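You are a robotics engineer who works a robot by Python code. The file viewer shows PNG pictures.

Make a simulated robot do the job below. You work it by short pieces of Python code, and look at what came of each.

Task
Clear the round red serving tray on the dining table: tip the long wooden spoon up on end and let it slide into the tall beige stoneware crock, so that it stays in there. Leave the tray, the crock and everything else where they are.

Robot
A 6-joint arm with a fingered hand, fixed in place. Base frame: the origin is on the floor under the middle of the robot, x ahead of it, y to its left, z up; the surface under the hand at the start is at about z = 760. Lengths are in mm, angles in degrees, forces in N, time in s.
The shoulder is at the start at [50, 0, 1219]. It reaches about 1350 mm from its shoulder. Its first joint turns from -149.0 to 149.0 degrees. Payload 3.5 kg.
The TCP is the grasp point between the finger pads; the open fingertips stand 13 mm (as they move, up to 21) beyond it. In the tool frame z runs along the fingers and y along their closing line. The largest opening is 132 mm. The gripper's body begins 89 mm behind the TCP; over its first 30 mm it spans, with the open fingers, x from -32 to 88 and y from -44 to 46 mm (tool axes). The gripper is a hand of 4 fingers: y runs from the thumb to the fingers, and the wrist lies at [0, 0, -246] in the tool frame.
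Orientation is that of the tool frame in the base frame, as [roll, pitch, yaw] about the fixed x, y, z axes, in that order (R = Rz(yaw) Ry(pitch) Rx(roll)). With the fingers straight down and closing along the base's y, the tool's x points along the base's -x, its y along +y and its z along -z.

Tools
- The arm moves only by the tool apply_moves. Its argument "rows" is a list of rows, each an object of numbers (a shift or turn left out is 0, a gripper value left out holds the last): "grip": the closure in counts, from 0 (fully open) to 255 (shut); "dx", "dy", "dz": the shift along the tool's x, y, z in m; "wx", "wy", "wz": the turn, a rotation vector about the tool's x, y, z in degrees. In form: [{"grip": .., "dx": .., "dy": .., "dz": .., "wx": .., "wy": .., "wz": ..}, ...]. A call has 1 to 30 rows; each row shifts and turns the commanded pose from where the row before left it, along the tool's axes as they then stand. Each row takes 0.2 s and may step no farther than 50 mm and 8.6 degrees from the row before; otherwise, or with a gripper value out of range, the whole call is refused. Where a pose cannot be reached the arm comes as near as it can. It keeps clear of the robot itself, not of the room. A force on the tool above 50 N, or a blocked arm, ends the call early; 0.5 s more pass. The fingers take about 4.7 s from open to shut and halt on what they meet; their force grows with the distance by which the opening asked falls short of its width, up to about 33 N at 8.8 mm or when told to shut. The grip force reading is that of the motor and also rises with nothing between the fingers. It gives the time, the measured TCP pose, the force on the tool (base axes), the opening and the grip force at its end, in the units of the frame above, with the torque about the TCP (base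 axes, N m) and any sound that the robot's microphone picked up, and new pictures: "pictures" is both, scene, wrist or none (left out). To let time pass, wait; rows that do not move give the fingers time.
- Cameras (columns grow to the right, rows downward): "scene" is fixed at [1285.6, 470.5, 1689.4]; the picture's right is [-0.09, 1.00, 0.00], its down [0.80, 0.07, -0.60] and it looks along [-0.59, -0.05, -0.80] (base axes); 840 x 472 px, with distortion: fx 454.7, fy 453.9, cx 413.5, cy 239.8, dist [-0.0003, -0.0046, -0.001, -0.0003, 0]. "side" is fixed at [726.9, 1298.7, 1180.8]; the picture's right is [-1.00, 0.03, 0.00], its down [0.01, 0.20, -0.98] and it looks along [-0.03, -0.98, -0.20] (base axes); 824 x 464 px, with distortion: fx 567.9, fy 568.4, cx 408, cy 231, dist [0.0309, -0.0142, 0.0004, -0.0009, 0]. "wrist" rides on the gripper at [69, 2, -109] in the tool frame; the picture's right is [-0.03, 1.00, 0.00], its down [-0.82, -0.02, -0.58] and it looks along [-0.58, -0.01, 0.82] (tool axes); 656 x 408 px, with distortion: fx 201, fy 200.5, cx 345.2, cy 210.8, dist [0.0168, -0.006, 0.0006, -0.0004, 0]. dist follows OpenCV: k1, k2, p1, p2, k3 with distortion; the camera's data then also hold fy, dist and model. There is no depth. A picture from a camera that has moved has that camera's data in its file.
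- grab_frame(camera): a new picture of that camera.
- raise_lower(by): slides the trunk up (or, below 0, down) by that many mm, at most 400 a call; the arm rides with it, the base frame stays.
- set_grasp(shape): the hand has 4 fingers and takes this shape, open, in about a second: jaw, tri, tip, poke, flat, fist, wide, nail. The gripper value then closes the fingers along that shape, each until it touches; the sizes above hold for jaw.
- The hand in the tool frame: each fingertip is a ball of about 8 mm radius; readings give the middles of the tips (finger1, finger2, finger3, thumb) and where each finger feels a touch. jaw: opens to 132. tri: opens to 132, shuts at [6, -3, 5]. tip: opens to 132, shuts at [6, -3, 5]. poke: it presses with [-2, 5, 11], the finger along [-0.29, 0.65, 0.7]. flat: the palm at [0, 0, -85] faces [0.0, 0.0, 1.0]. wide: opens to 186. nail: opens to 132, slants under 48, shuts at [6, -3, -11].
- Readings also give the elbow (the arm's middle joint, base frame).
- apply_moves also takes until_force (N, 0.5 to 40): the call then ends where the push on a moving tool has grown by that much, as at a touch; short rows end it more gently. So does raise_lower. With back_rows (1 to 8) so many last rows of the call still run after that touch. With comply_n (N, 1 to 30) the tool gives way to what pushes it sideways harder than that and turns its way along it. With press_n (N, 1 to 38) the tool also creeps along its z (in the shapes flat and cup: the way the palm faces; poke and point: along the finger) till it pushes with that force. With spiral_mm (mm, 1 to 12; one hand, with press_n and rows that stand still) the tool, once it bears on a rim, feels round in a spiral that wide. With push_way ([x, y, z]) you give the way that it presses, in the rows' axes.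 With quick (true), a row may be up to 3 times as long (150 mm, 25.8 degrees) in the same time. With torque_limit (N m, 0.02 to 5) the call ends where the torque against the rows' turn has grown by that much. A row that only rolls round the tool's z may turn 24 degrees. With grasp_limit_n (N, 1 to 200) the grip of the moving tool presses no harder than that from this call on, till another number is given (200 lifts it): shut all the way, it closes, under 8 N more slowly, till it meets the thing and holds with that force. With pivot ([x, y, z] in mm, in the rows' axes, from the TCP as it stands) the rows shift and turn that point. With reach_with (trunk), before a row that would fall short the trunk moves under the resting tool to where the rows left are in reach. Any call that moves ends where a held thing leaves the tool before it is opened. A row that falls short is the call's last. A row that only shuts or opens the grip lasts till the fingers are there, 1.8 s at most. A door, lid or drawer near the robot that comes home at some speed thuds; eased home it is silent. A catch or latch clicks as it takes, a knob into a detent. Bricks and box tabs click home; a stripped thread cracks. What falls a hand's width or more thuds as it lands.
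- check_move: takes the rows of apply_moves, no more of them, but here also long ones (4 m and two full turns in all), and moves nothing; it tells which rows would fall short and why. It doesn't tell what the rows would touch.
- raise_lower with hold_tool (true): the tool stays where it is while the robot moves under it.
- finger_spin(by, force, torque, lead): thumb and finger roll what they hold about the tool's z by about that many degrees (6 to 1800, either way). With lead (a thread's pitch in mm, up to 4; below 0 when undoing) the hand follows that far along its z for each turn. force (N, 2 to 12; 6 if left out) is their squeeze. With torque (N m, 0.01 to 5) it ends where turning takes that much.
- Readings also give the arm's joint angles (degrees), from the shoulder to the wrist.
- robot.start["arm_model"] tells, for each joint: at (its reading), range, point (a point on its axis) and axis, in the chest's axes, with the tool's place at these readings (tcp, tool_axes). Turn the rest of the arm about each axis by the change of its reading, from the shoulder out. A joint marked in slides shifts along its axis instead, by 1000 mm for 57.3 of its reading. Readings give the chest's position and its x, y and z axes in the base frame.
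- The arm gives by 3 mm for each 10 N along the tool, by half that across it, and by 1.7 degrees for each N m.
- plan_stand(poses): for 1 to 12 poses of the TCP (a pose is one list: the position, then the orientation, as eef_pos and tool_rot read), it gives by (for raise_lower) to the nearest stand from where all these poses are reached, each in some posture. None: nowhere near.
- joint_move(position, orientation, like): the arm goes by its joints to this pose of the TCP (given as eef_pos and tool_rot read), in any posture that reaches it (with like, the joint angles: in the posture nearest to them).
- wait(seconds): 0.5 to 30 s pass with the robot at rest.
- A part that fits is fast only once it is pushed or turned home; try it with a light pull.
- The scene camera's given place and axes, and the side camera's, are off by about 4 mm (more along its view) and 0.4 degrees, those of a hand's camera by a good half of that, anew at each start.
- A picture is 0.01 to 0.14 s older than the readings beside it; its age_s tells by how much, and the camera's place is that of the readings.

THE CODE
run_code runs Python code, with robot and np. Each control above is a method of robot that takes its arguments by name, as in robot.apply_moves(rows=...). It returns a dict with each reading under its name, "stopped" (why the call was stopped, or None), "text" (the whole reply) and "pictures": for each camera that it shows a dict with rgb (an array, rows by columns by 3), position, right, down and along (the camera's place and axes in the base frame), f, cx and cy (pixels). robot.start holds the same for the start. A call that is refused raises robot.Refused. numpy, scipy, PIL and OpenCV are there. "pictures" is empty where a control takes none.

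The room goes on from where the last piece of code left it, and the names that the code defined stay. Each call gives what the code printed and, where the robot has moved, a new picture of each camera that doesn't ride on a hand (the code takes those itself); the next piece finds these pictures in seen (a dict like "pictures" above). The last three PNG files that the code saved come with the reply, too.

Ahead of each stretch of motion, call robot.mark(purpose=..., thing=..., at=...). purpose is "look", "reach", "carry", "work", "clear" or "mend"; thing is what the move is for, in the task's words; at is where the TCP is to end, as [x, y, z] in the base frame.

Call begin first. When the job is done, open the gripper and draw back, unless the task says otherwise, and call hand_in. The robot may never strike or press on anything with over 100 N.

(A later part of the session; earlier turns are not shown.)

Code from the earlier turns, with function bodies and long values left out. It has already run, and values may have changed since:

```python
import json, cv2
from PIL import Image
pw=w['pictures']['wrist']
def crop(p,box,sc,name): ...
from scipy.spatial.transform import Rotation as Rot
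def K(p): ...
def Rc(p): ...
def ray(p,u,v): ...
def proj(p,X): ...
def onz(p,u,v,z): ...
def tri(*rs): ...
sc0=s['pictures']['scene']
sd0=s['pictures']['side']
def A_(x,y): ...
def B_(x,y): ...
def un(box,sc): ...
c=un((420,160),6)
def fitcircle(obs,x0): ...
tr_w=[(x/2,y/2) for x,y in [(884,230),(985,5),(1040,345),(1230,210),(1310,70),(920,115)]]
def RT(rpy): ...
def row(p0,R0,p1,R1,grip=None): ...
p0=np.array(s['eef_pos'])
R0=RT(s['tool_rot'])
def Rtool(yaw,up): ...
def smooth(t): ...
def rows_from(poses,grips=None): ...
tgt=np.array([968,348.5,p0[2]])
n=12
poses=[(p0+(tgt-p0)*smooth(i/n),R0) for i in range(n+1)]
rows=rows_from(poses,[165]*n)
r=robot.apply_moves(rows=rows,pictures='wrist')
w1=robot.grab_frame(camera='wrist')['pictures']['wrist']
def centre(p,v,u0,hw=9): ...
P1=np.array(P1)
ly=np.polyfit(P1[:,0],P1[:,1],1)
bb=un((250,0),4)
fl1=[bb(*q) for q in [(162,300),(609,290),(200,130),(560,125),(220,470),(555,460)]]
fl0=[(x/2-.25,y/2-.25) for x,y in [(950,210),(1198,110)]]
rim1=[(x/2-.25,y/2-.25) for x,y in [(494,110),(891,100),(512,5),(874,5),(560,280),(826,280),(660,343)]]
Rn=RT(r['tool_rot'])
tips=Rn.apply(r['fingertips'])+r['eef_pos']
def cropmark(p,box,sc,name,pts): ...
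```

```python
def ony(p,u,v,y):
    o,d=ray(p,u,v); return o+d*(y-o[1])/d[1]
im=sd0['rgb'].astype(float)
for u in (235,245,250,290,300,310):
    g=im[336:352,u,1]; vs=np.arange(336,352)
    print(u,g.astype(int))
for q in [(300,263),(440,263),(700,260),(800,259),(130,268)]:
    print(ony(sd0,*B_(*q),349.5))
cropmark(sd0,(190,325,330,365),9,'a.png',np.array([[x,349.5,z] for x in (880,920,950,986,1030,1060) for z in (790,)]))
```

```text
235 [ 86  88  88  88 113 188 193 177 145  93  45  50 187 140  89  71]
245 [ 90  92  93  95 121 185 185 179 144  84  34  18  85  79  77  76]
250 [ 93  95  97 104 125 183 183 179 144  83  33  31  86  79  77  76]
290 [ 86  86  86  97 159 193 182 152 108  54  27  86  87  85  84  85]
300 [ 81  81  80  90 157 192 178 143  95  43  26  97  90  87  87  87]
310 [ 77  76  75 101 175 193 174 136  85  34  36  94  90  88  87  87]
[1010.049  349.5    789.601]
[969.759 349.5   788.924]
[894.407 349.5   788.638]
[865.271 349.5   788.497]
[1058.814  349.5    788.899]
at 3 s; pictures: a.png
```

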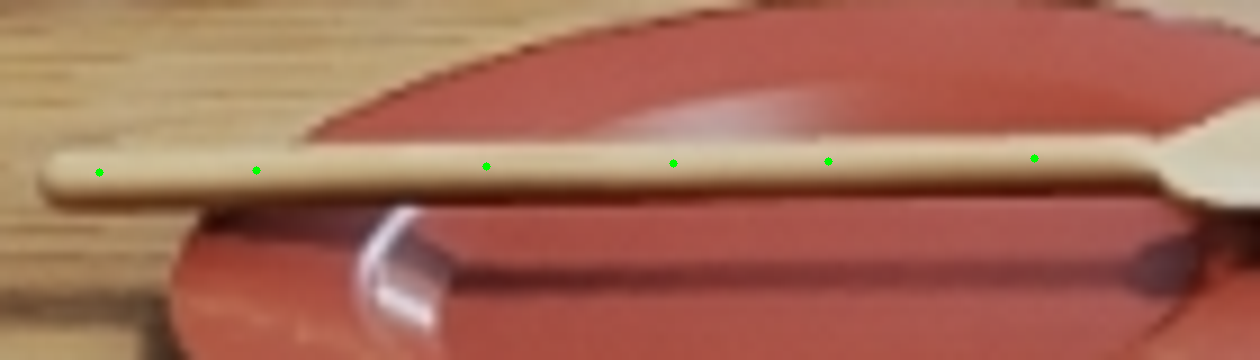

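```python
robot.mark(purpose='reach',thing='long wooden spoon',at=[968.7,348.6,794])
r=robot.raise_lower(by=-178); print(r['text'])
w2=robot.grab_frame(camera='wrist')['pictures']['wrist']
sd2=robot.grab_frame(camera='side')['pictures']['side']
def tipsof(r): return RT(r['tool_rot']).apply(r['fingertips'])+r['eef_pos']
tips=tipsof(r); print(tips)
cropmark(w2,(200,0,500,300),4,'a.png',np.vstack([tips,[[x,349.5,789] for x in (900,951,986,1040,1070)]]))
cropmark(sd2,(190,290,330,385),9,'b.png',tips)
```

```text
time_s: 5.3
eef_pos: [968.7, 348.9, 795.3]
tool_rot: [-179.9, 0.0, -179.9]
force: [0.1, 0.0, 0.1]
torque: [0.01, 0.03, 0.0]
opening: 46.3
grasp_force: 0.1
shape: jaw
fingertips: [[17.6, 31.5, 4.8], [-17.7, 31.5, 4.9], [-18.3, -31.4, 5.5], [17.6, -30.3, 5.5]]
joint angles: [-20.8, 0.0, 13.7, 15.1, 0.0, -90.0, -69.2]
elbow: [873.0, 313.9, 1042.7]
trunk travel left (down, up): [-706.0, 264.0]
chest position: [-1.1, 0.1, 1041.0]
chest axes: [[1.0, 0.0, 0.0001], [0.0, 1.0, 0.0], [-0.0001, 0.0, 1.0]]
[[951.045 380.361 790.445]
 [986.345 380.422 790.345]
 [987.055 317.522 789.855]
 [951.153 318.56  789.853]]
at 5 s; pictures: scene, side, a.png, b.png
```

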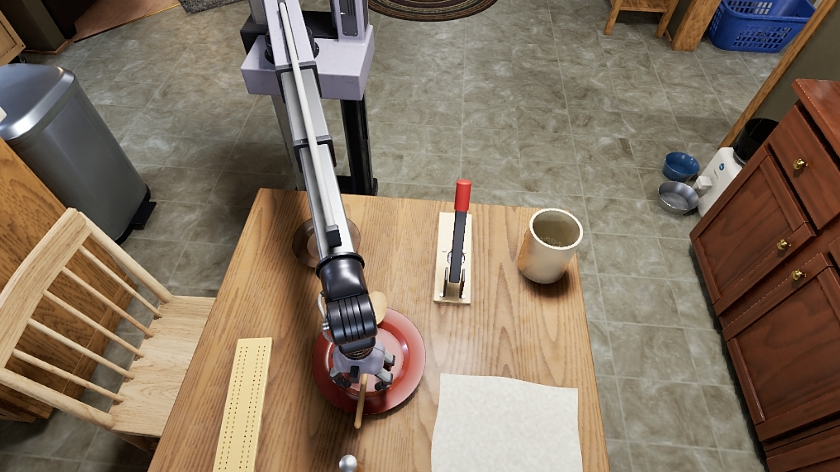

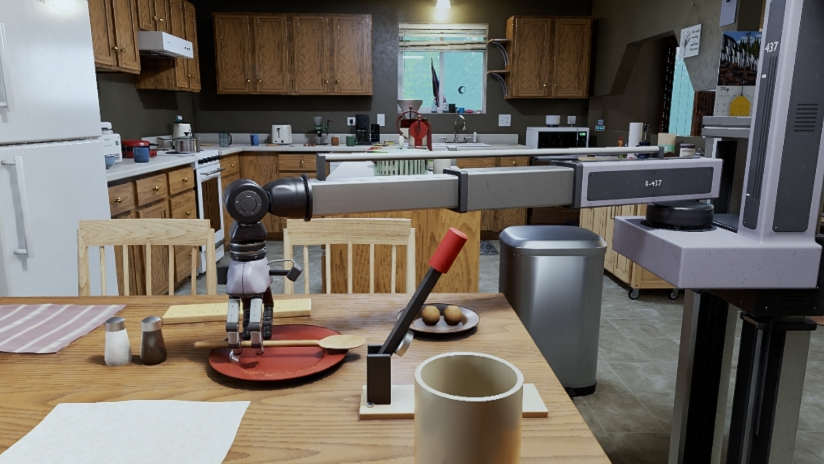

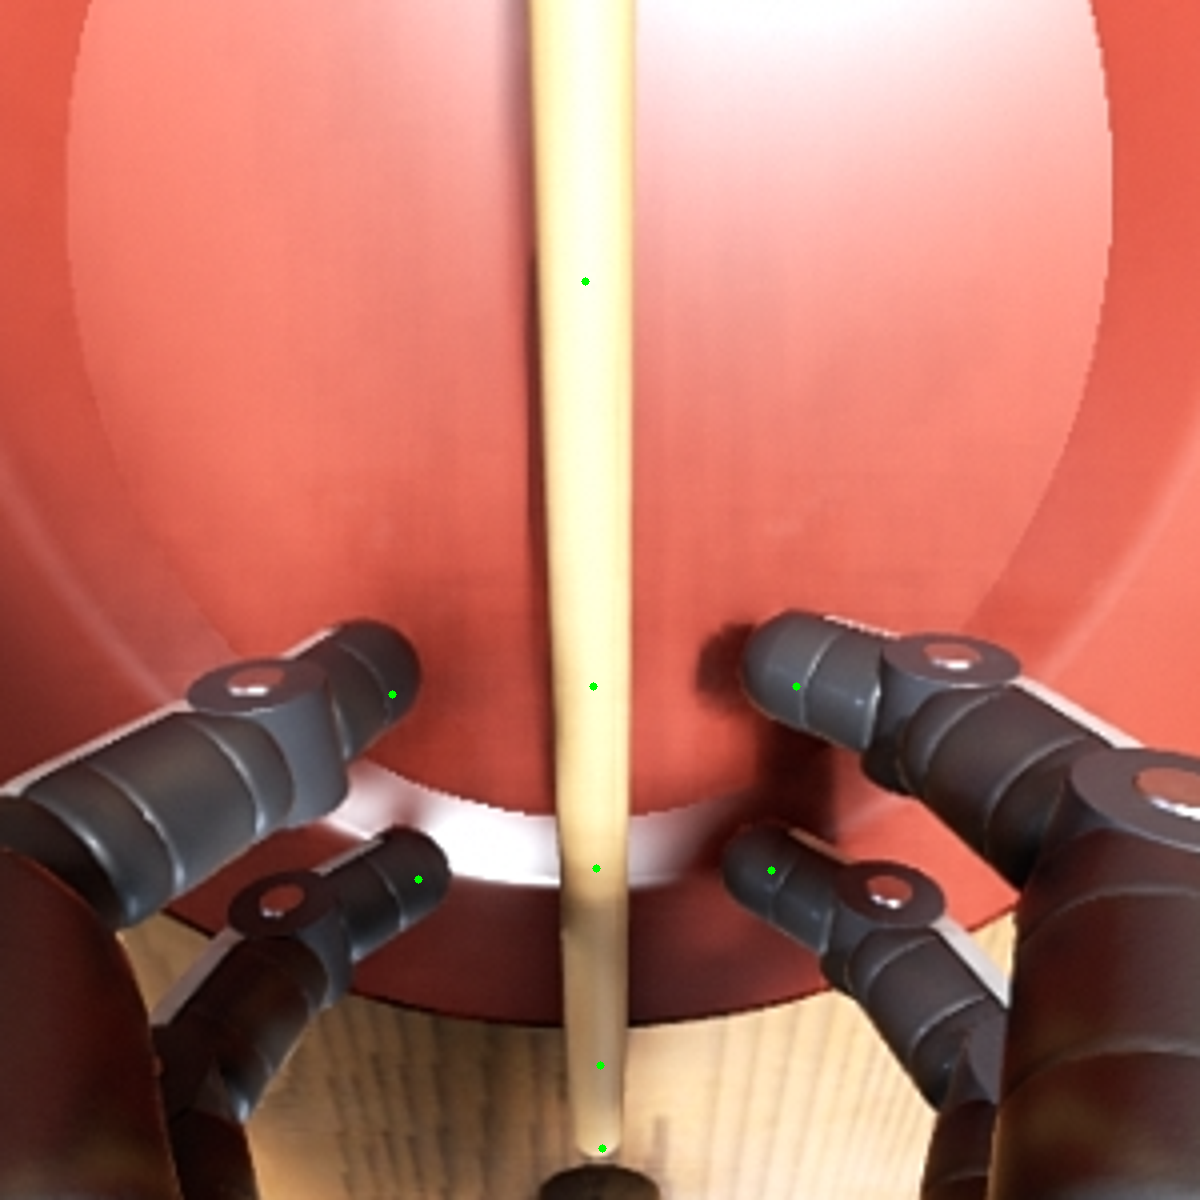

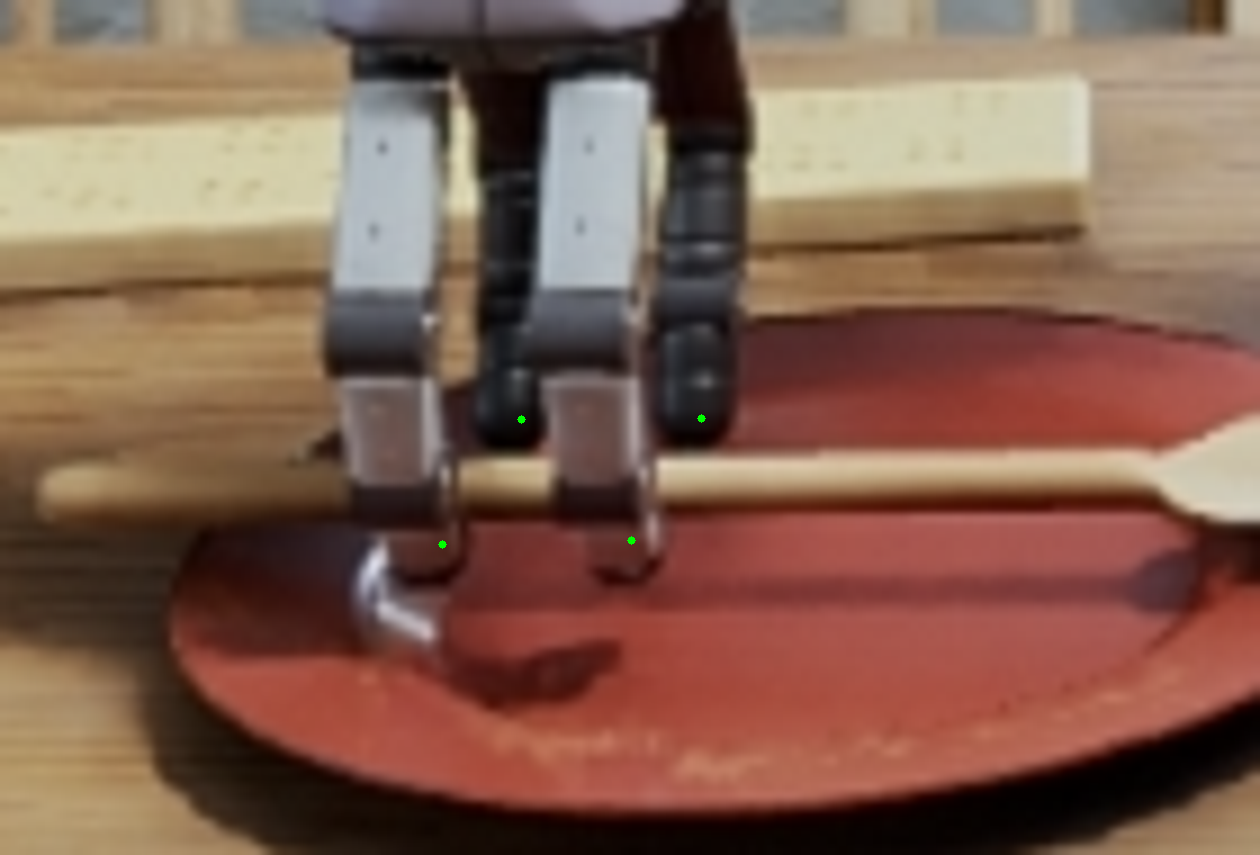

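```python
robot.mark(purpose='reach',thing='long wooden spoon',at=[968.7,348.9,795])
r=robot.apply_moves(rows=[dict(grip=255),dict(grip=255)],grasp_limit_n=16); print(r['text'])
w3=robot.grab_frame(camera='wrist')['pictures']['wrist']
sd3=robot.grab_frame(camera='side')['pictures']['side']
tips=tipsof(r); print(tips)
cropmark(w3,(200,0,500,300),4,'a.png',np.vstack([tips,[[x,349.5,789] for x in (900,951,986,1040,1070)]]))
cropmark(sd3,(190,290,380,385),7,'b.png',tips)
```

```text
time_s: 7.8
eef_pos: [968.7, 348.9, 795.3]
tool_rot: [-179.9, -0.1, -179.8]
force: [0.1, -0.5, 1.5]
mean force: [0.05, -0.06, 0.51]
torque: [-0.04, 0.05, 0.03]
opening: 5.6
grasp_force: 16.4
shape: jaw
fingertips: [[17.8, 12.3, 4.8], [-17.9, 11.5, 4.7], [-17.9, -9.6, 5.2], [18.3, -9.4, 5.1]]
touch: [[18.1, 6.5, 6.5], [-17.8, 7.4, 7.0], [-17.5, -5.0, 5.1], [17.8, -4.2, 5.8]]
joint angles: [-20.8, 0.0, 13.7, 15.2, 0.0, -90.1, -69.3]
elbow: [874.7, 312.8, 1040.7]
joints allow a turn about the tool's z of: [240.0, -100.0]
trunk travel left (down, up): [-706.0, 264.0]
chest position: [-1.1, 0.1, 1041.1]
chest axes: [[1.0, 0.0, 0.0001], [0.0, 1.0, 0.0], [-0.0001, 0.0, 1.0]]
[[950.849 361.129 790.51 ]
 [986.552 360.454 790.549]
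 [986.624 339.353 790.086]
 [950.424 339.427 790.248]]
at 8 s; pictures: scene, side, a.png, b.png
```

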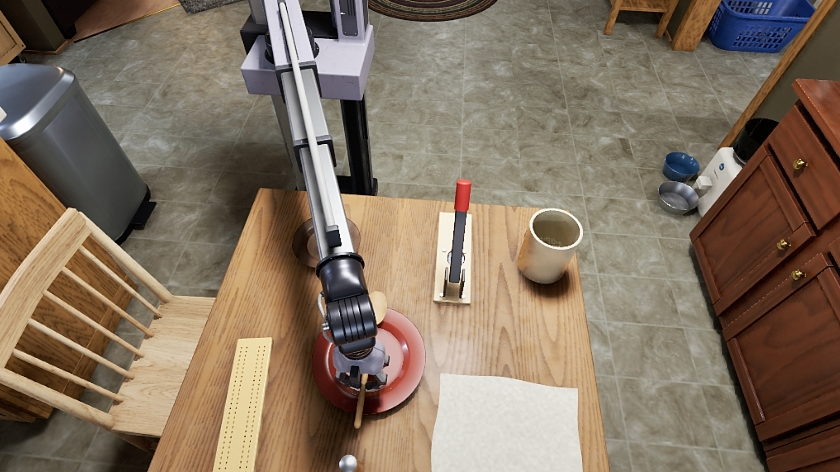

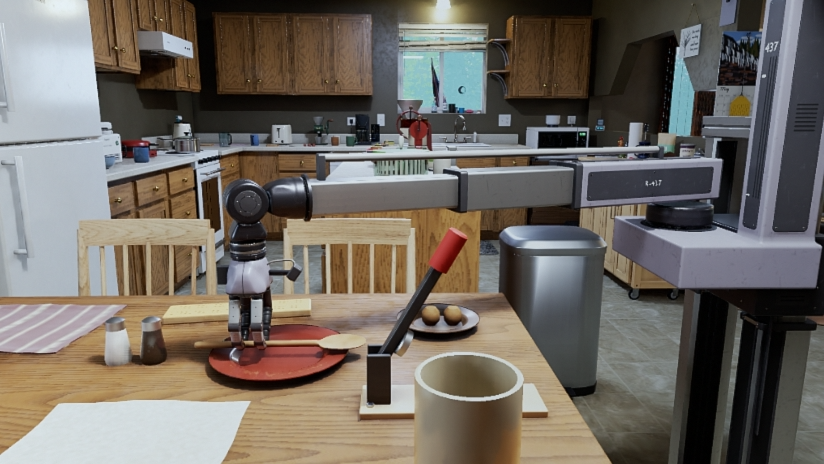

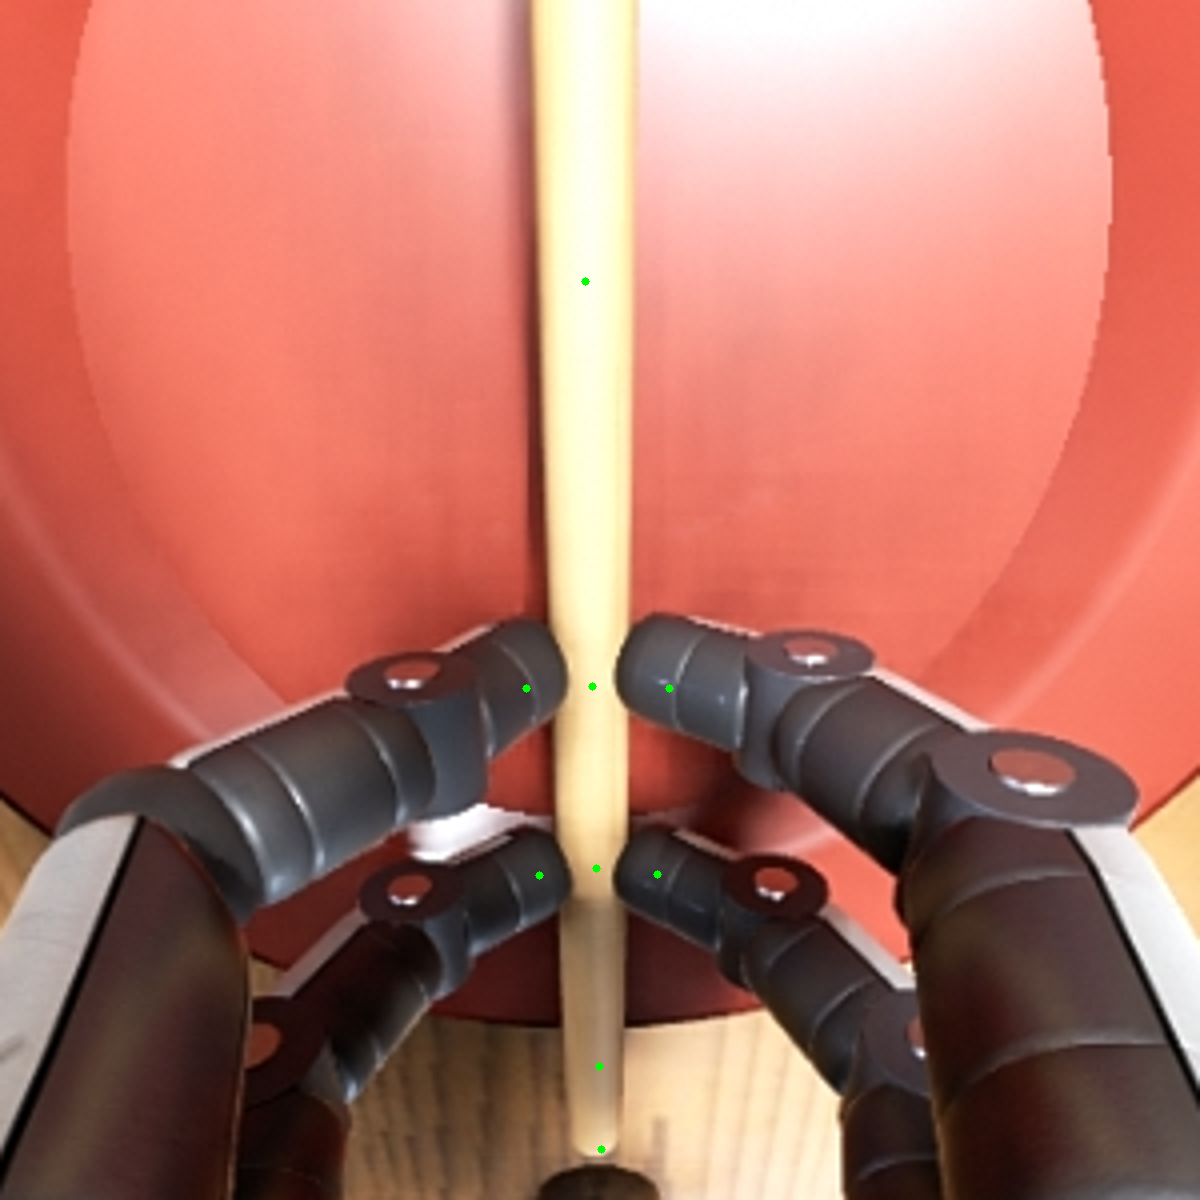

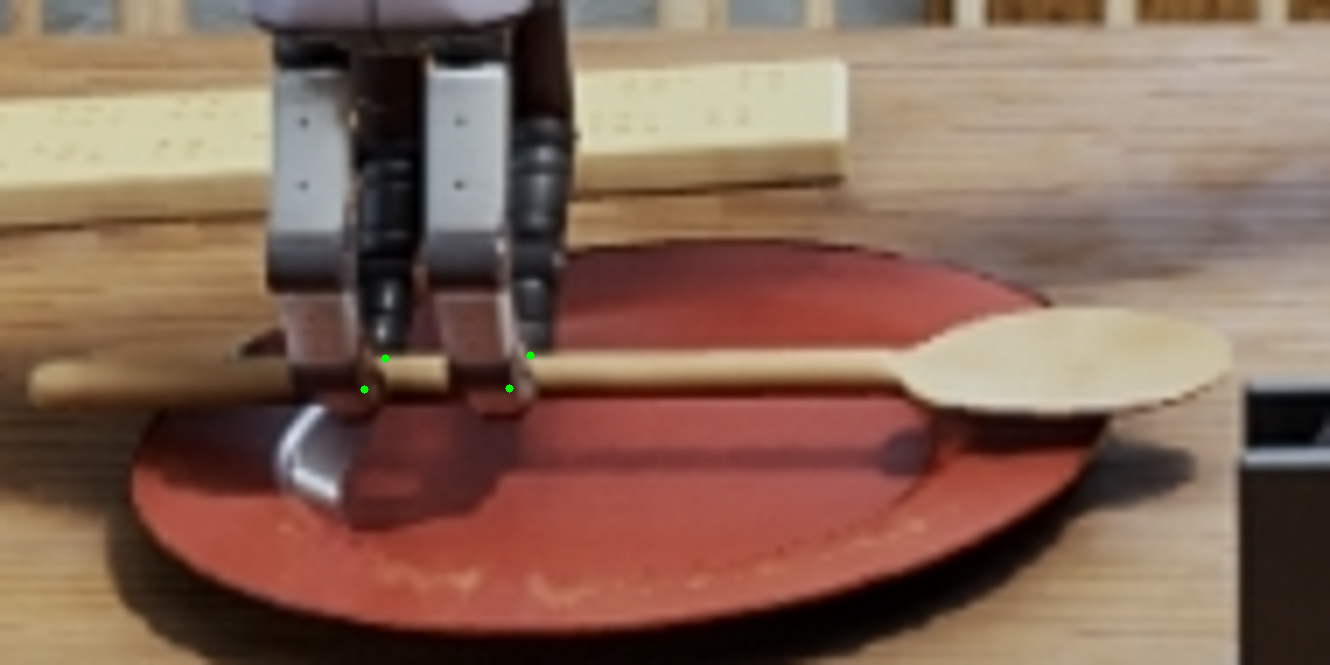

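```python
crock=np.array([644,731.5,909.])
yawc=np.degrees(np.arctan2(crock[1],crock[0]-50)); radc=np.hypot(crock[0]-50,crock[1]); print(yawc,radc)
def fk(yaw,rad,up,roll,W):
    R=Rtool(yaw,up)*Rot.from_euler('z',roll,degrees=True)
    w=np.array([50+rad*np.cos(np.radians(yaw)),rad*np.sin(np.radians(yaw)),W])
    return w+R.apply([0,0,246.]),R
pc=np.array(r['eef_pos']); yaw0=np.degrees(np.arctan2(pc[1],pc[0]-50)); rad0=np.hypot(pc[0]-50,pc[1])
print(fk(yaw0,rad0,0,yaw0,1041.3)[0],fk(yaw0,rad0,0,yaw0,1041.3)[1].as_euler('xyz',degrees=True))
print('post',tri(ray(sc0,*c(262,720)),ray(sd0,367.5,355)))
spoon=np.array([[x,1,6] for x in range(-103,197,13)]+[[155,26,6],[155,-24,6],[180,20,6],[180,-18,6]],float)
hand=np.array([[88,y,z] for y in(-25,25) for z in(-89,-130)]+[[x,y,z] for x in(-35,35) for y in (-60,60) for z in (0,-50,-130)],float)
def segd(P,a,b):
    t=np.clip((P-a)@(b-a)/((b-a)@(b-a)),0,1); return np.linalg.norm(P-a-np.outer(t,b-a),axis=1)
def clear(P):
    dl=segd(P,np.array([633,520,1022.]),np.array([755,520,835.])).min()-20
    dp=segd(P,np.array([755,520,770.]),np.array([755,520,840.])).min()-28
    rr=np.hypot(*(P[:,:2]-crock[:2]).T)
    dc=np.hypot(np.maximum(np.abs(rr-54.5)-3.5,0),np.maximum(P[:,2]-crock[2],0)).min()
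    return dl,dp,dc
up1=80; th=np.radians(90-up1)
rad1=radc-16-252*np.cos(th)+196*np.sin(th); print(rad1)
def swing(W,n=20):
    out=[]
    for i in range(n+1):
        t=i/n
        out.append(fk(yaw0+(yawc-yaw0)*smooth((t-.1)/.9),rad0+(rad1-rad0)*smooth((t-.1)/.9),up1*smooth(t/.8),yaw0*(1-smooth(t/.8)),W))
    return out
for P,R in swing(1205):
    S=R.apply(spoon)+P; print(P.round(0),S[23].round(0),np.round(clear(S)),np.round(clear(R.apply(hand)+P)))
rows=rows_from(swing(1205))
print(max(np.linalg.norm([q['dx'],q['dy'],q['dz']]) for q in rows),max(np.linalg.norm([q['wx'],q['wy'],q['wz']]) for q in rows))
print(robot.check_move(rows=rows)['text'])
```

```text
50.92236302146646 942.2994481585989
[968.7 348.9 795.3] [180.   0. 180.]
post (array([760.274, 533.046, 845.403]), [1.2787315323434523, 1.2787315323435933])
712.1629372222408
[969. 349. 959.] [773. 350. 953.] [157. 164. 335.] [224. 214. 379.]
[972. 350. 959.] [776. 351. 950.] [158. 162. 336.] [226. 216. 380.]
[982. 354. 959.] [787. 352. 942.] [159. 159. 337.] [232. 221. 384.]
[994. 364. 961.] [801. 358. 931.] [157. 153. 336.] [237. 226. 385.]
[1003.  382.  965.] [813. 370. 919.] [149. 142. 330.] [237. 227. 379.]
[1008.  407.  972.] [824. 389. 906.] [137. 128. 318.] [230. 225. 366.]
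[1008.  439.  983.] [834. 413. 896.] [122. 112. 301.] [215. 219. 348.]
[1002.  474.  998.] [842. 442. 890.] [108.  98. 280.] [198. 206. 323.]
[ 990.  513. 1017.] [846. 476. 888.] [ 95.  84. 256.] [182. 195. 296.]
[ 971.  551. 1039.] [847. 512. 892.] [ 88.  78. 228.] [161. 190. 267.]
[ 944.  589. 1063.] [841. 549. 901.] [ 92.  82. 197.] [142. 191. 239.]
[ 912.  623. 1087.] [830. 586. 913.] [104.  96. 166.] [126. 195. 215.]
[ 875.  653. 1111.] [813. 619. 928.] [121. 117. 135.] [114. 203. 196.]
[ 836.  678. 1132.] [791. 649. 943.] [137. 141. 107.] [106. 215. 184.]
[ 796.  698. 1148.] [764. 674. 956.] [151. 165.  86.] [ 97. 231. 180.]
[ 757.  713. 1158.] [734. 693. 965.] [158. 186.  69.] [ 92. 246. 181.]
[ 723.  724. 1162.] [703. 704. 968.] [161. 200.  60.] [ 93. 259. 182.]
[ 693.  732. 1162.] [674. 712. 968.] [163. 212.  61.] [ 97. 271. 183.]
[ 671.  737. 1162.] [652. 716. 968.] [166. 223.  68.] [104. 281. 184.]
[ 657.  740. 1162.] [638. 719. 968.] [169. 230.  70.] [110. 287. 185.]
[ 652.  741. 1162.] [633. 720. 968.] [170. 233.  69.] [112. 290. 186.]
0.05314255035464044 8.44161340919488
every row is in reach
fingertips at the last pose, as now bent (base frame): [[644.0, 749.0, 979.0], [648.0, 754.0, 1015.0], [665.0, 740.0, 1015.0], [660.0, 736.0, 979.0]]
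at 8 s; pictures: scene, side
```

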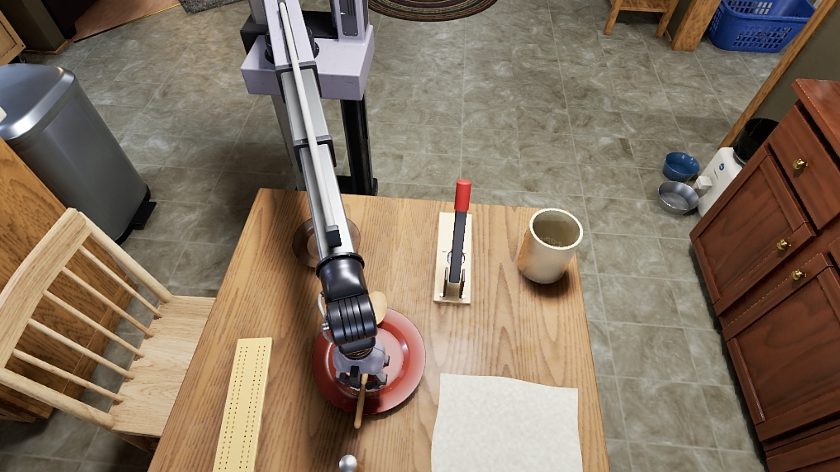

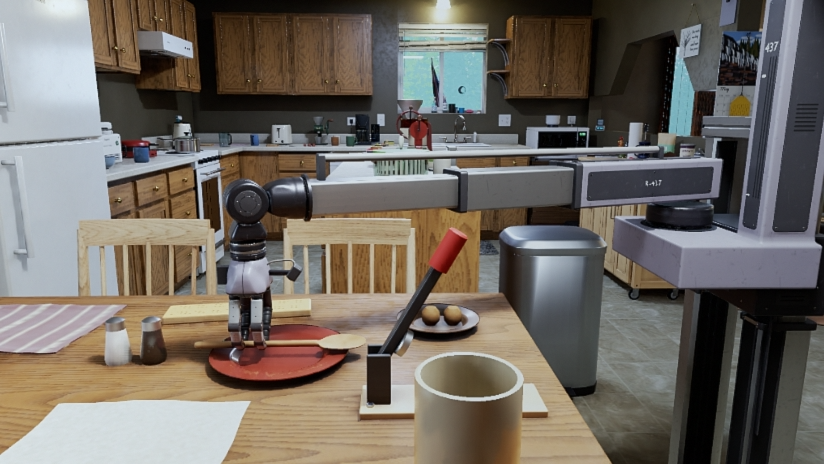

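```python
robot.mark(purpose='carry',thing='long wooden spoon',at=[968.7,348.9,955])
r=robot.raise_lower(by=160); print(r['text'])
w4=robot.grab_frame(camera='wrist')['pictures']['wrist']
sd4=robot.grab_frame(camera='side')['pictures']['side']
def T(r,pts): return RT(r['tool_rot']).apply(pts)+r['eef_pos']
key=np.array([[-103,1,6],[0,1,6],[114,1,6],[196,1,6.]])
cropmark(w4,(200,0,500,300),3,'a.png',T(r,key[:2]))
cropmark(sd4,(170,190,380,290),6,'b.png',T(r,key))
```

```text
time_s: 10.0
eef_pos: [968.7, 348.6, 955.6]
tool_rot: [-179.9, 0.1, -179.9]
force: [0.3, -0.7, 0.5]
torque: [-0.04, -0.04, 0.0]
opening: 5.7
grasp_force: 16.2
shape: jaw
fingertips: [[17.8, 12.3, 4.8], [-18.0, 10.9, 4.6], [-17.9, -9.6, 5.2], [18.3, -9.4, 5.1]]
touch: [[18.3, 6.6, 7.7], [-17.7, 6.2, 7.3], [-19.5, -4.2, 6.1], [18.4, -4.1, 6.2]]
joint angles: [-20.8, 0.0, 13.7, 15.1, 0.0, -90.0, -69.2]
elbow: [873.0, 312.2, 1202.1]
trunk travel left (down, up): [-866.0, 104.0]
chest position: [-0.8, -0.3, 1202.3]
chest axes: [[1.0, 0.0, 0.0001], [0.0, 1.0, 0.0001], [-0.0001, -0.0001, 1.0]]
at 10 s; pictures: scene, side, a.png, b.png
```

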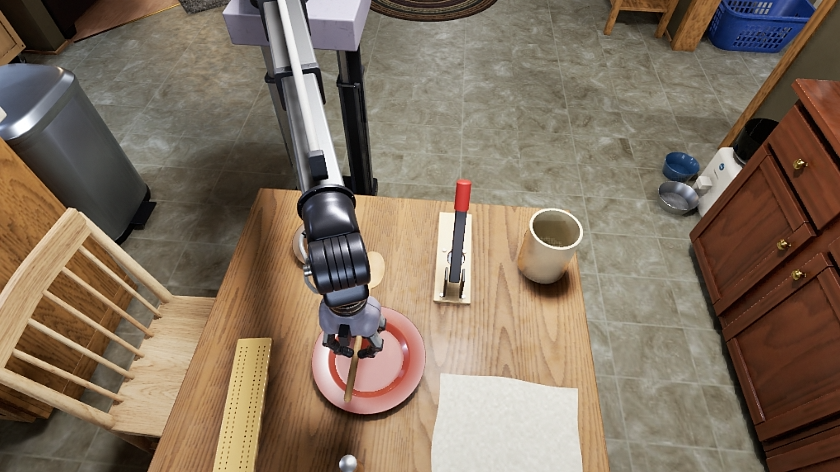

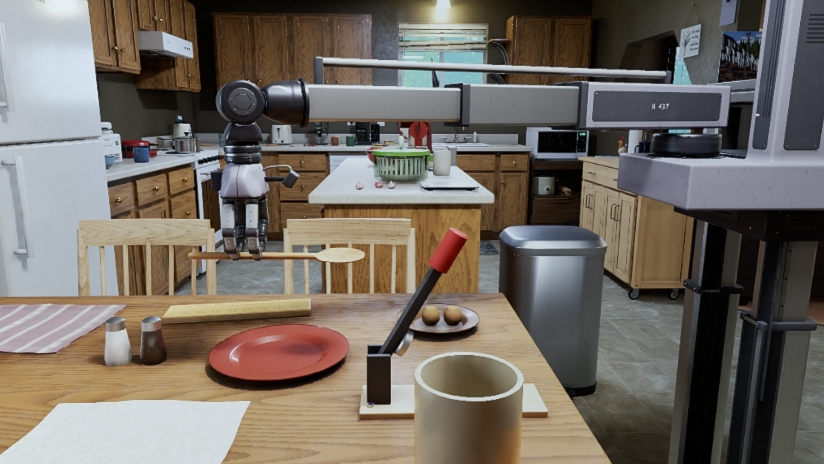

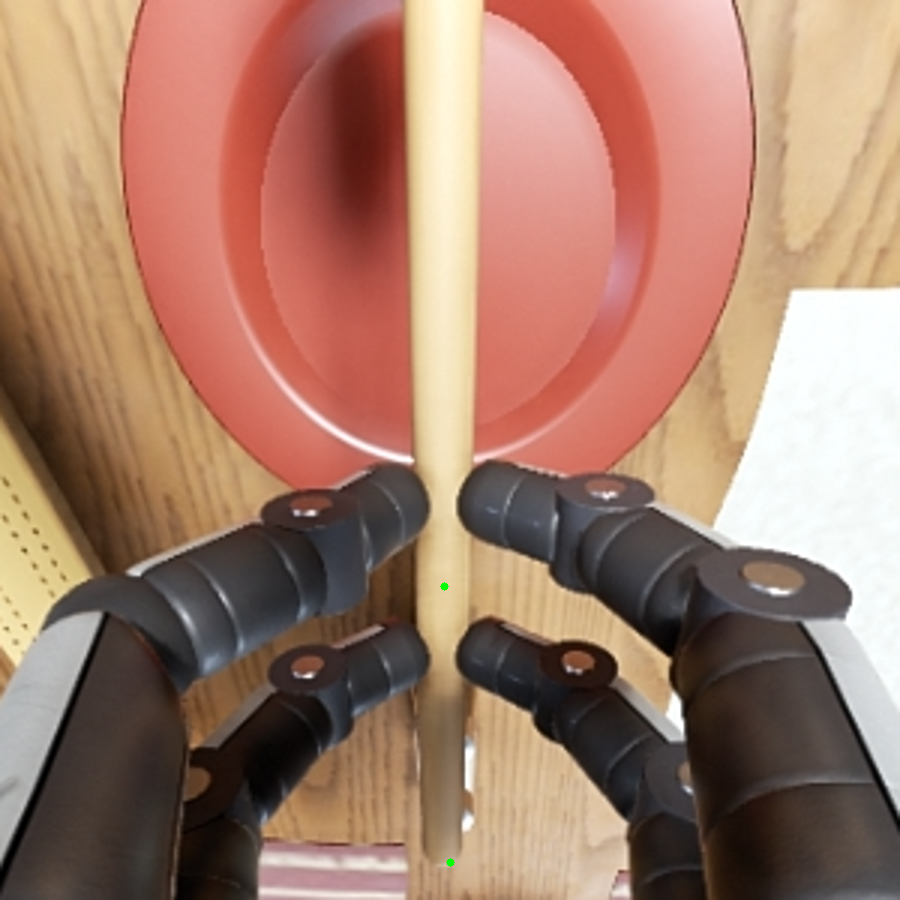

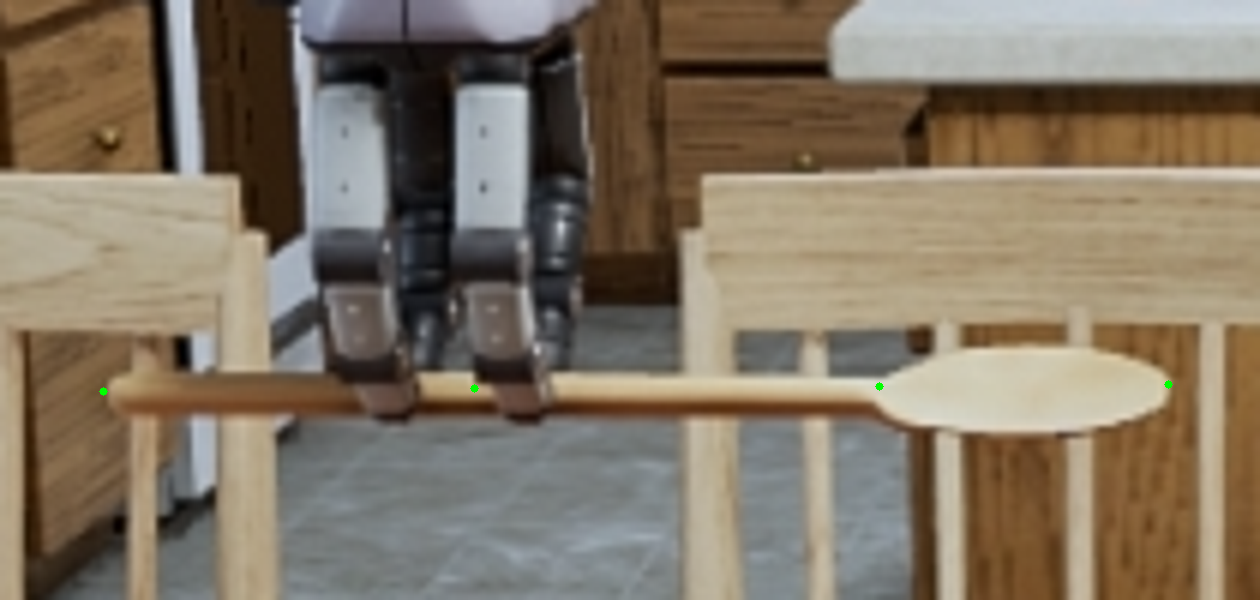

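```python
W=r['eef_pos'][2]+246
poses=swing(W,24); rows=rows_from(poses)
print(robot.check_move(rows=rows)['text'])
robot.mark(purpose='carry',thing='long wooden spoon',at=[float(x) for x in poses[-1][0]])
r=robot.apply_moves(rows=rows); print(r['text']); print(poses[-1][0],poses[-1][1].as_euler('xyz',degrees=True))
def allpics():
    return [robot.grab_frame(camera=c)['pictures'][c] for c in ('wrist','side','scene')]
w5,sd5,sc5=allpics()
ring=np.array([crock+[51*np.cos(t),51*np.sin(t),0] for t in np.linspace(0,2*np.pi,17)[:-1]])
pts=np.vstack([T(r,key),ring]); print(T(r,key))
cropmark(w5,(0,0,656,408),2,'a.png',T(r,key[:3]))
cropmark(sd5,(340,40,720,440),3,'b.png',pts)
cropmark(sc5,(440,20,700,300),4,'c.png',pts)
```

```text
every row is in reach
fingertips at the last pose, as now bent (base frame): [[644.0, 749.0, 1139.0], [649.0, 753.0, 1175.0], [665.0, 740.0, 1175.0], [660.0, 736.0, 1139.0]]
time_s: 15.1
eef_pos: [653.3, 740.2, 1158.2]
tool_rot: [-179.9, 79.9, -128.9]
force: [-0.3, 0.8, -0.3]
torque: [0.02, -0.01, -0.01]
opening: 5.6
grasp_force: 16.1
shape: jaw
fingertips: [[17.8, 12.3, 4.8], [-18.0, 10.9, 4.6], [-17.9, -9.6, 5.2], [18.3, -9.4, 5.1]]
touch: [[17.7, 7.0, 7.1], [-18.7, 6.1, 7.3], [-18.9, -5.3, 6.7], [17.9, -3.6, 5.8]]
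joint angles: [-50.8, 0.0, 6.0, 7.3, 1.7, -10.1, -91.7]
elbow: [436.8, 475.0, 1200.1]
joints allow a turn about the tool's z of: [260.0, -80.0]
trunk travel left (down, up): [-866.0, 104.0]
chest position: [0.3, 1.0, 1201.7]
chest axes: [[1.0, 0.0, -0.0001], [0.0, 1.0, 0.0], [0.0001, 0.0, 1.0]]
[ 651.644  740.913 1158.883] [-180.      80.    -129.078]
[[ 667.583  759.477 1258.551]
 [ 656.24   745.42  1157.147]
 [ 643.686  729.861 1044.914]
 [ 634.656  718.67   964.185]]
at 15 s; pictures: scene, side, a.png, b.png, c.png
```

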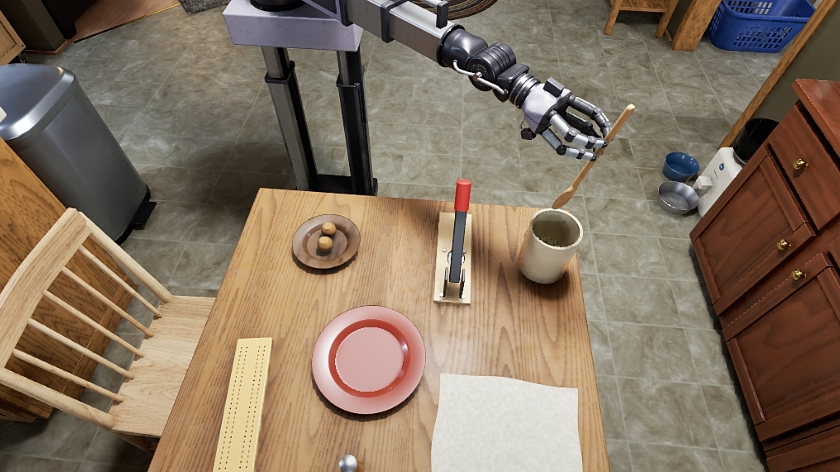

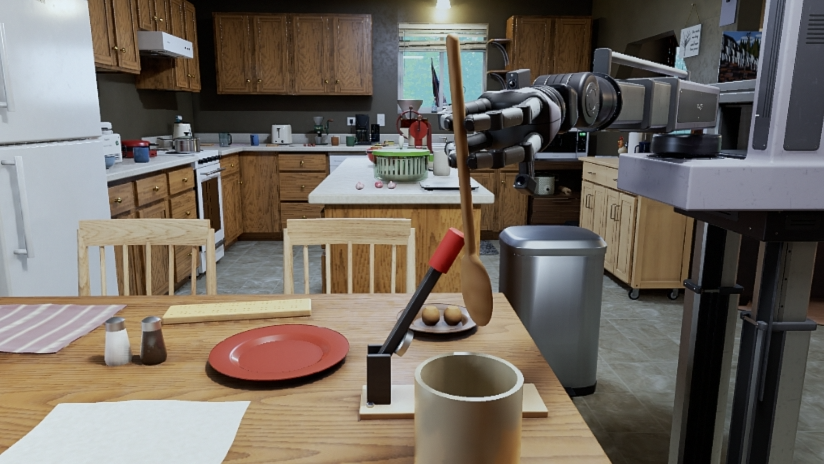

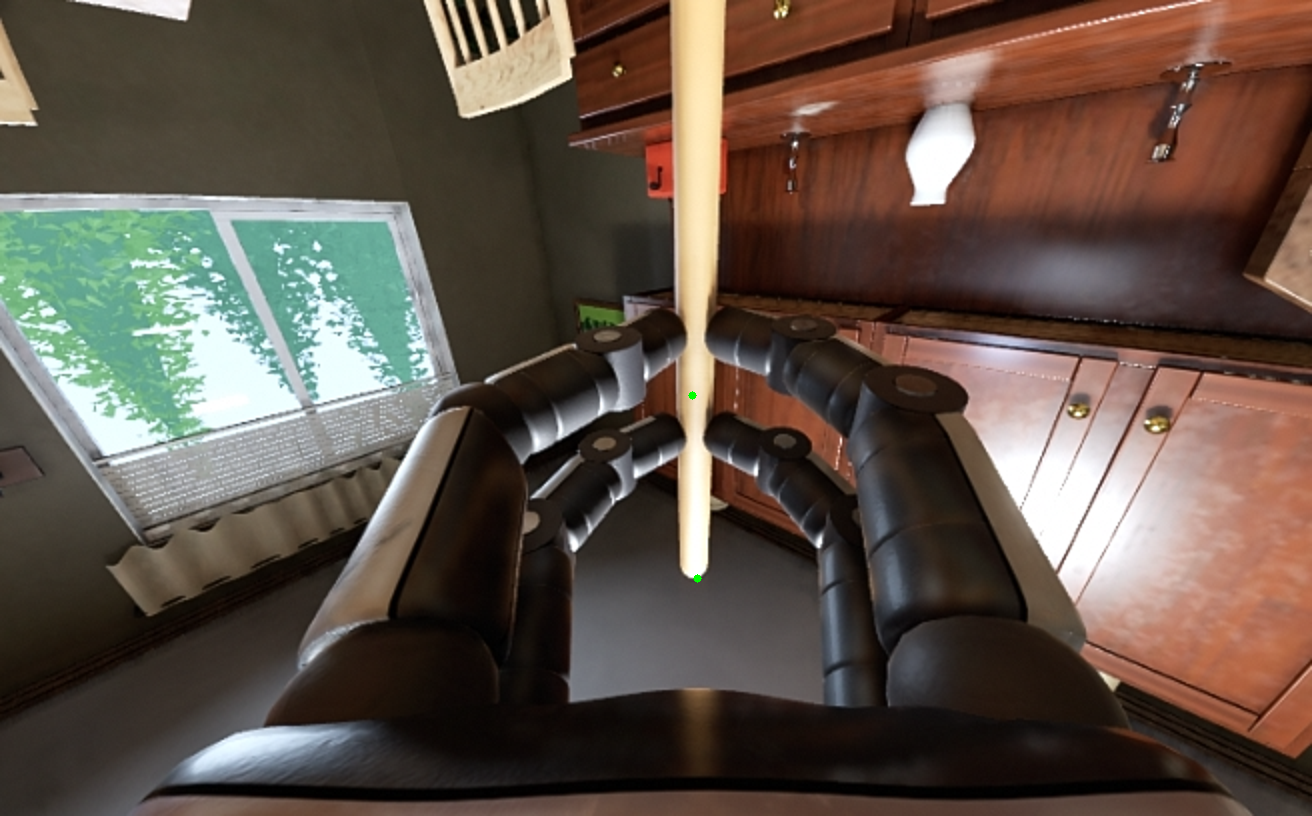

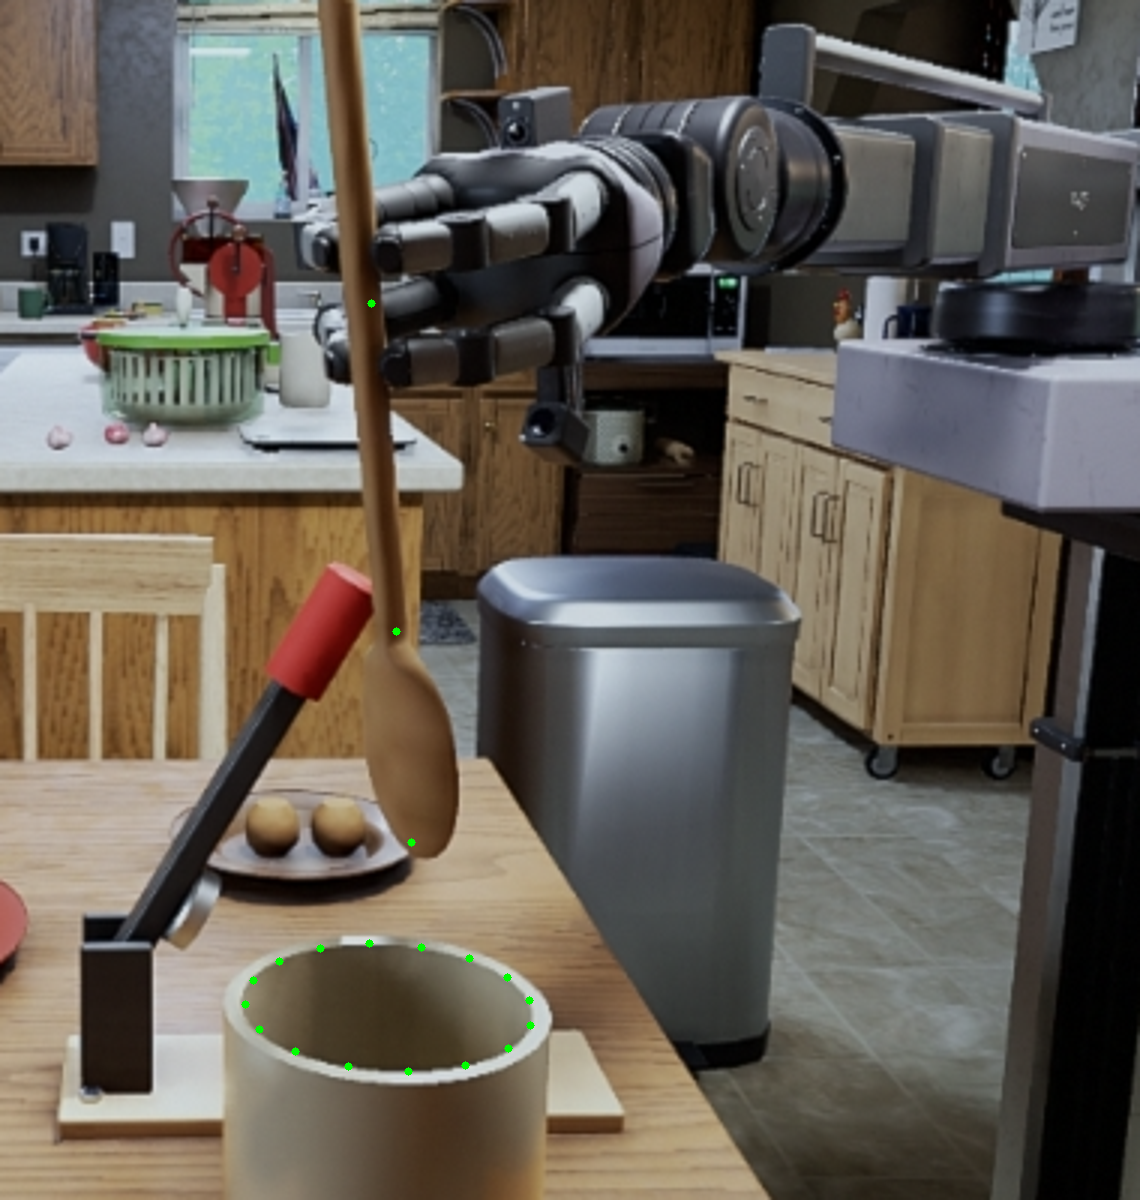

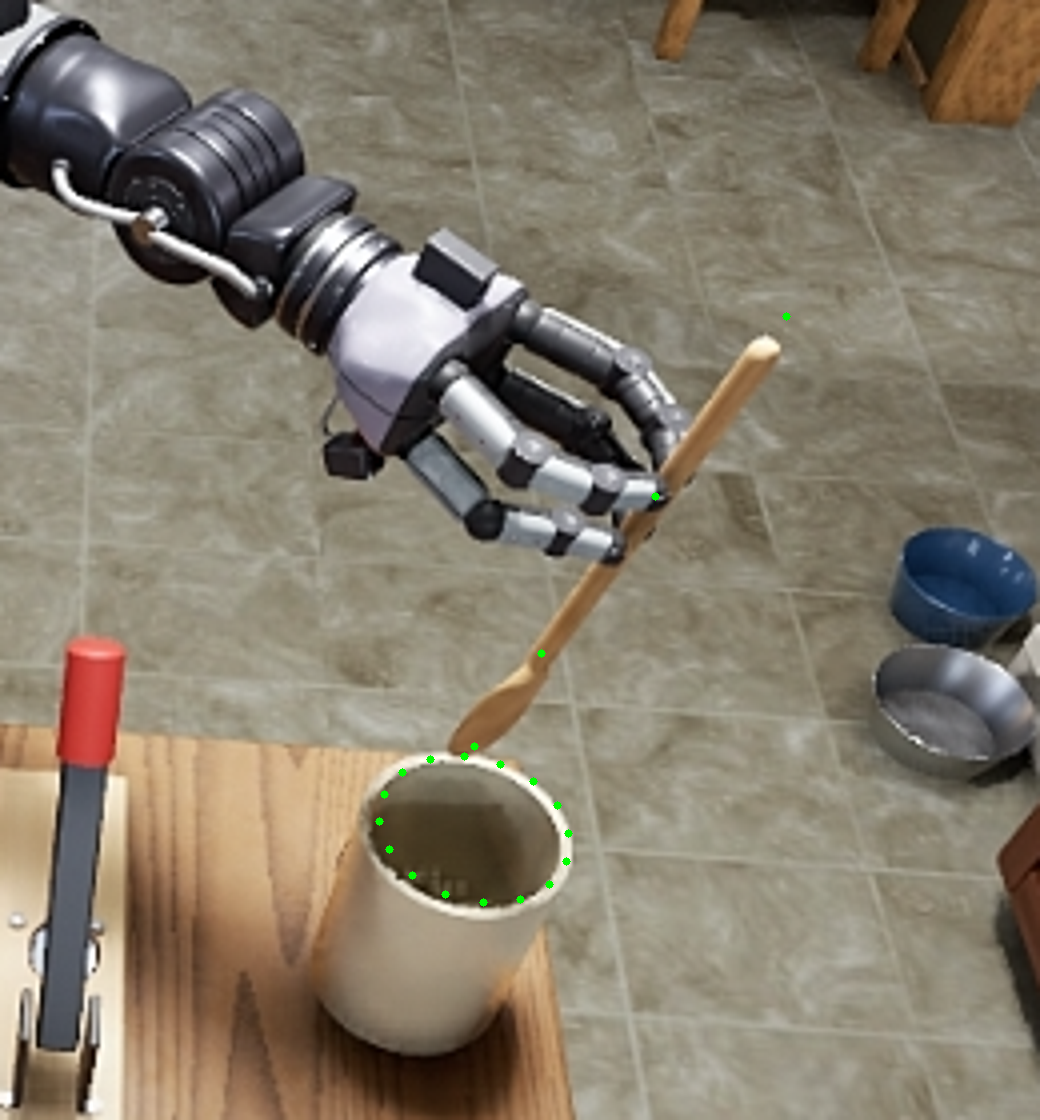

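```python
b5=un((340,40),3); c5=un((440,20),4)
tip,e=tri(ray(sd5,*b5(428,857)),ray(sc5,*c5(455,753))); print(tip,e)
u=np.array([np.cos(np.radians(yawc)),np.sin(np.radians(yawc)),0]); v=np.array([u[1],-u[0],0])
def al(X): return round(float((X-[50,0,0])@u)),round(float((X-[50,0,0])@v)),round(float(X[2]))
print('tip',al(tip),'crock',al(np.array([645,727,906.3])))
print('lever',al(np.array([632.7,515.4,1019.4])))
for nm,q,z in [('clip',(140,235),1200),('cable',(58,195),1200),('cable2',(250,292),1190),('wrist',(175,278),1170),('palm',(385,450),1145),('knuckle',(480,535),1145)]:
    print(nm,al(onz(sc5,*c5(*q),z)))
```

```text
[628.801 711.67  954.545] [1.9876425487510843, 1.9876425487510385]
tip (917, 1, 955) crock (939, 4, 906)
lever (767, 127, 1019)
clip (716, 61, 1200)
cable (668, 63, 1200)
cable2 (771, 47, 1190)
wrist (723, 39, 1170)
palm (853, 43, 1145)
knuckle (915, 61, 1145)
at 15 s; pictures: none, as the robot has not moved
```

```python
robot.mark(purpose='carry',thing='long wooden spoon',at=[653.3,740.2,980])
r=robot.raise_lower(by=-178); print(r['text'])
w6,sd6,sc6=allpics()
crop(sd6,(340,180,720,464),3,'b.png')
crop(sc6,(420,100,680,310),4,'c.png')
```

```text
time_s: 17.4
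eef_pos: [653.3, 738.3, 978.7]
tool_rot: [-179.7, 80.0, -128.6]
force: [-0.2, 0.4, -1.2]
torque: [0.02, -0.01, -0.05]
opening: 5.7
grasp_force: 15.7
shape: jaw
fingertips: [[17.8, 12.3, 4.8], [-17.3, 10.3, 4.0], [-17.9, -9.6, 5.2], [19.0, -9.1, 4.7]]
touch: [[19.0, 7.2, 7.1], [-18.0, 6.4, 6.0], [-19.5, -4.2, 7.2], [17.5, -4.4, 5.8]]
joint angles: [-50.7, 0.0, 6.0, 7.3, 1.9, -10.0, -91.9]
elbow: [437.6, 474.8, 1020.2]
trunk travel left (down, up): [-688.0, 282.0]
chest position: [-0.2, 0.4, 1022.6]
chest axes: [[1.0, 0.0, -0.0001], [0.0, 1.0, -0.0001], [0.0001, 0.0001, 1.0]]
at 17 s; pictures: scene, side, b.png, c.png
```

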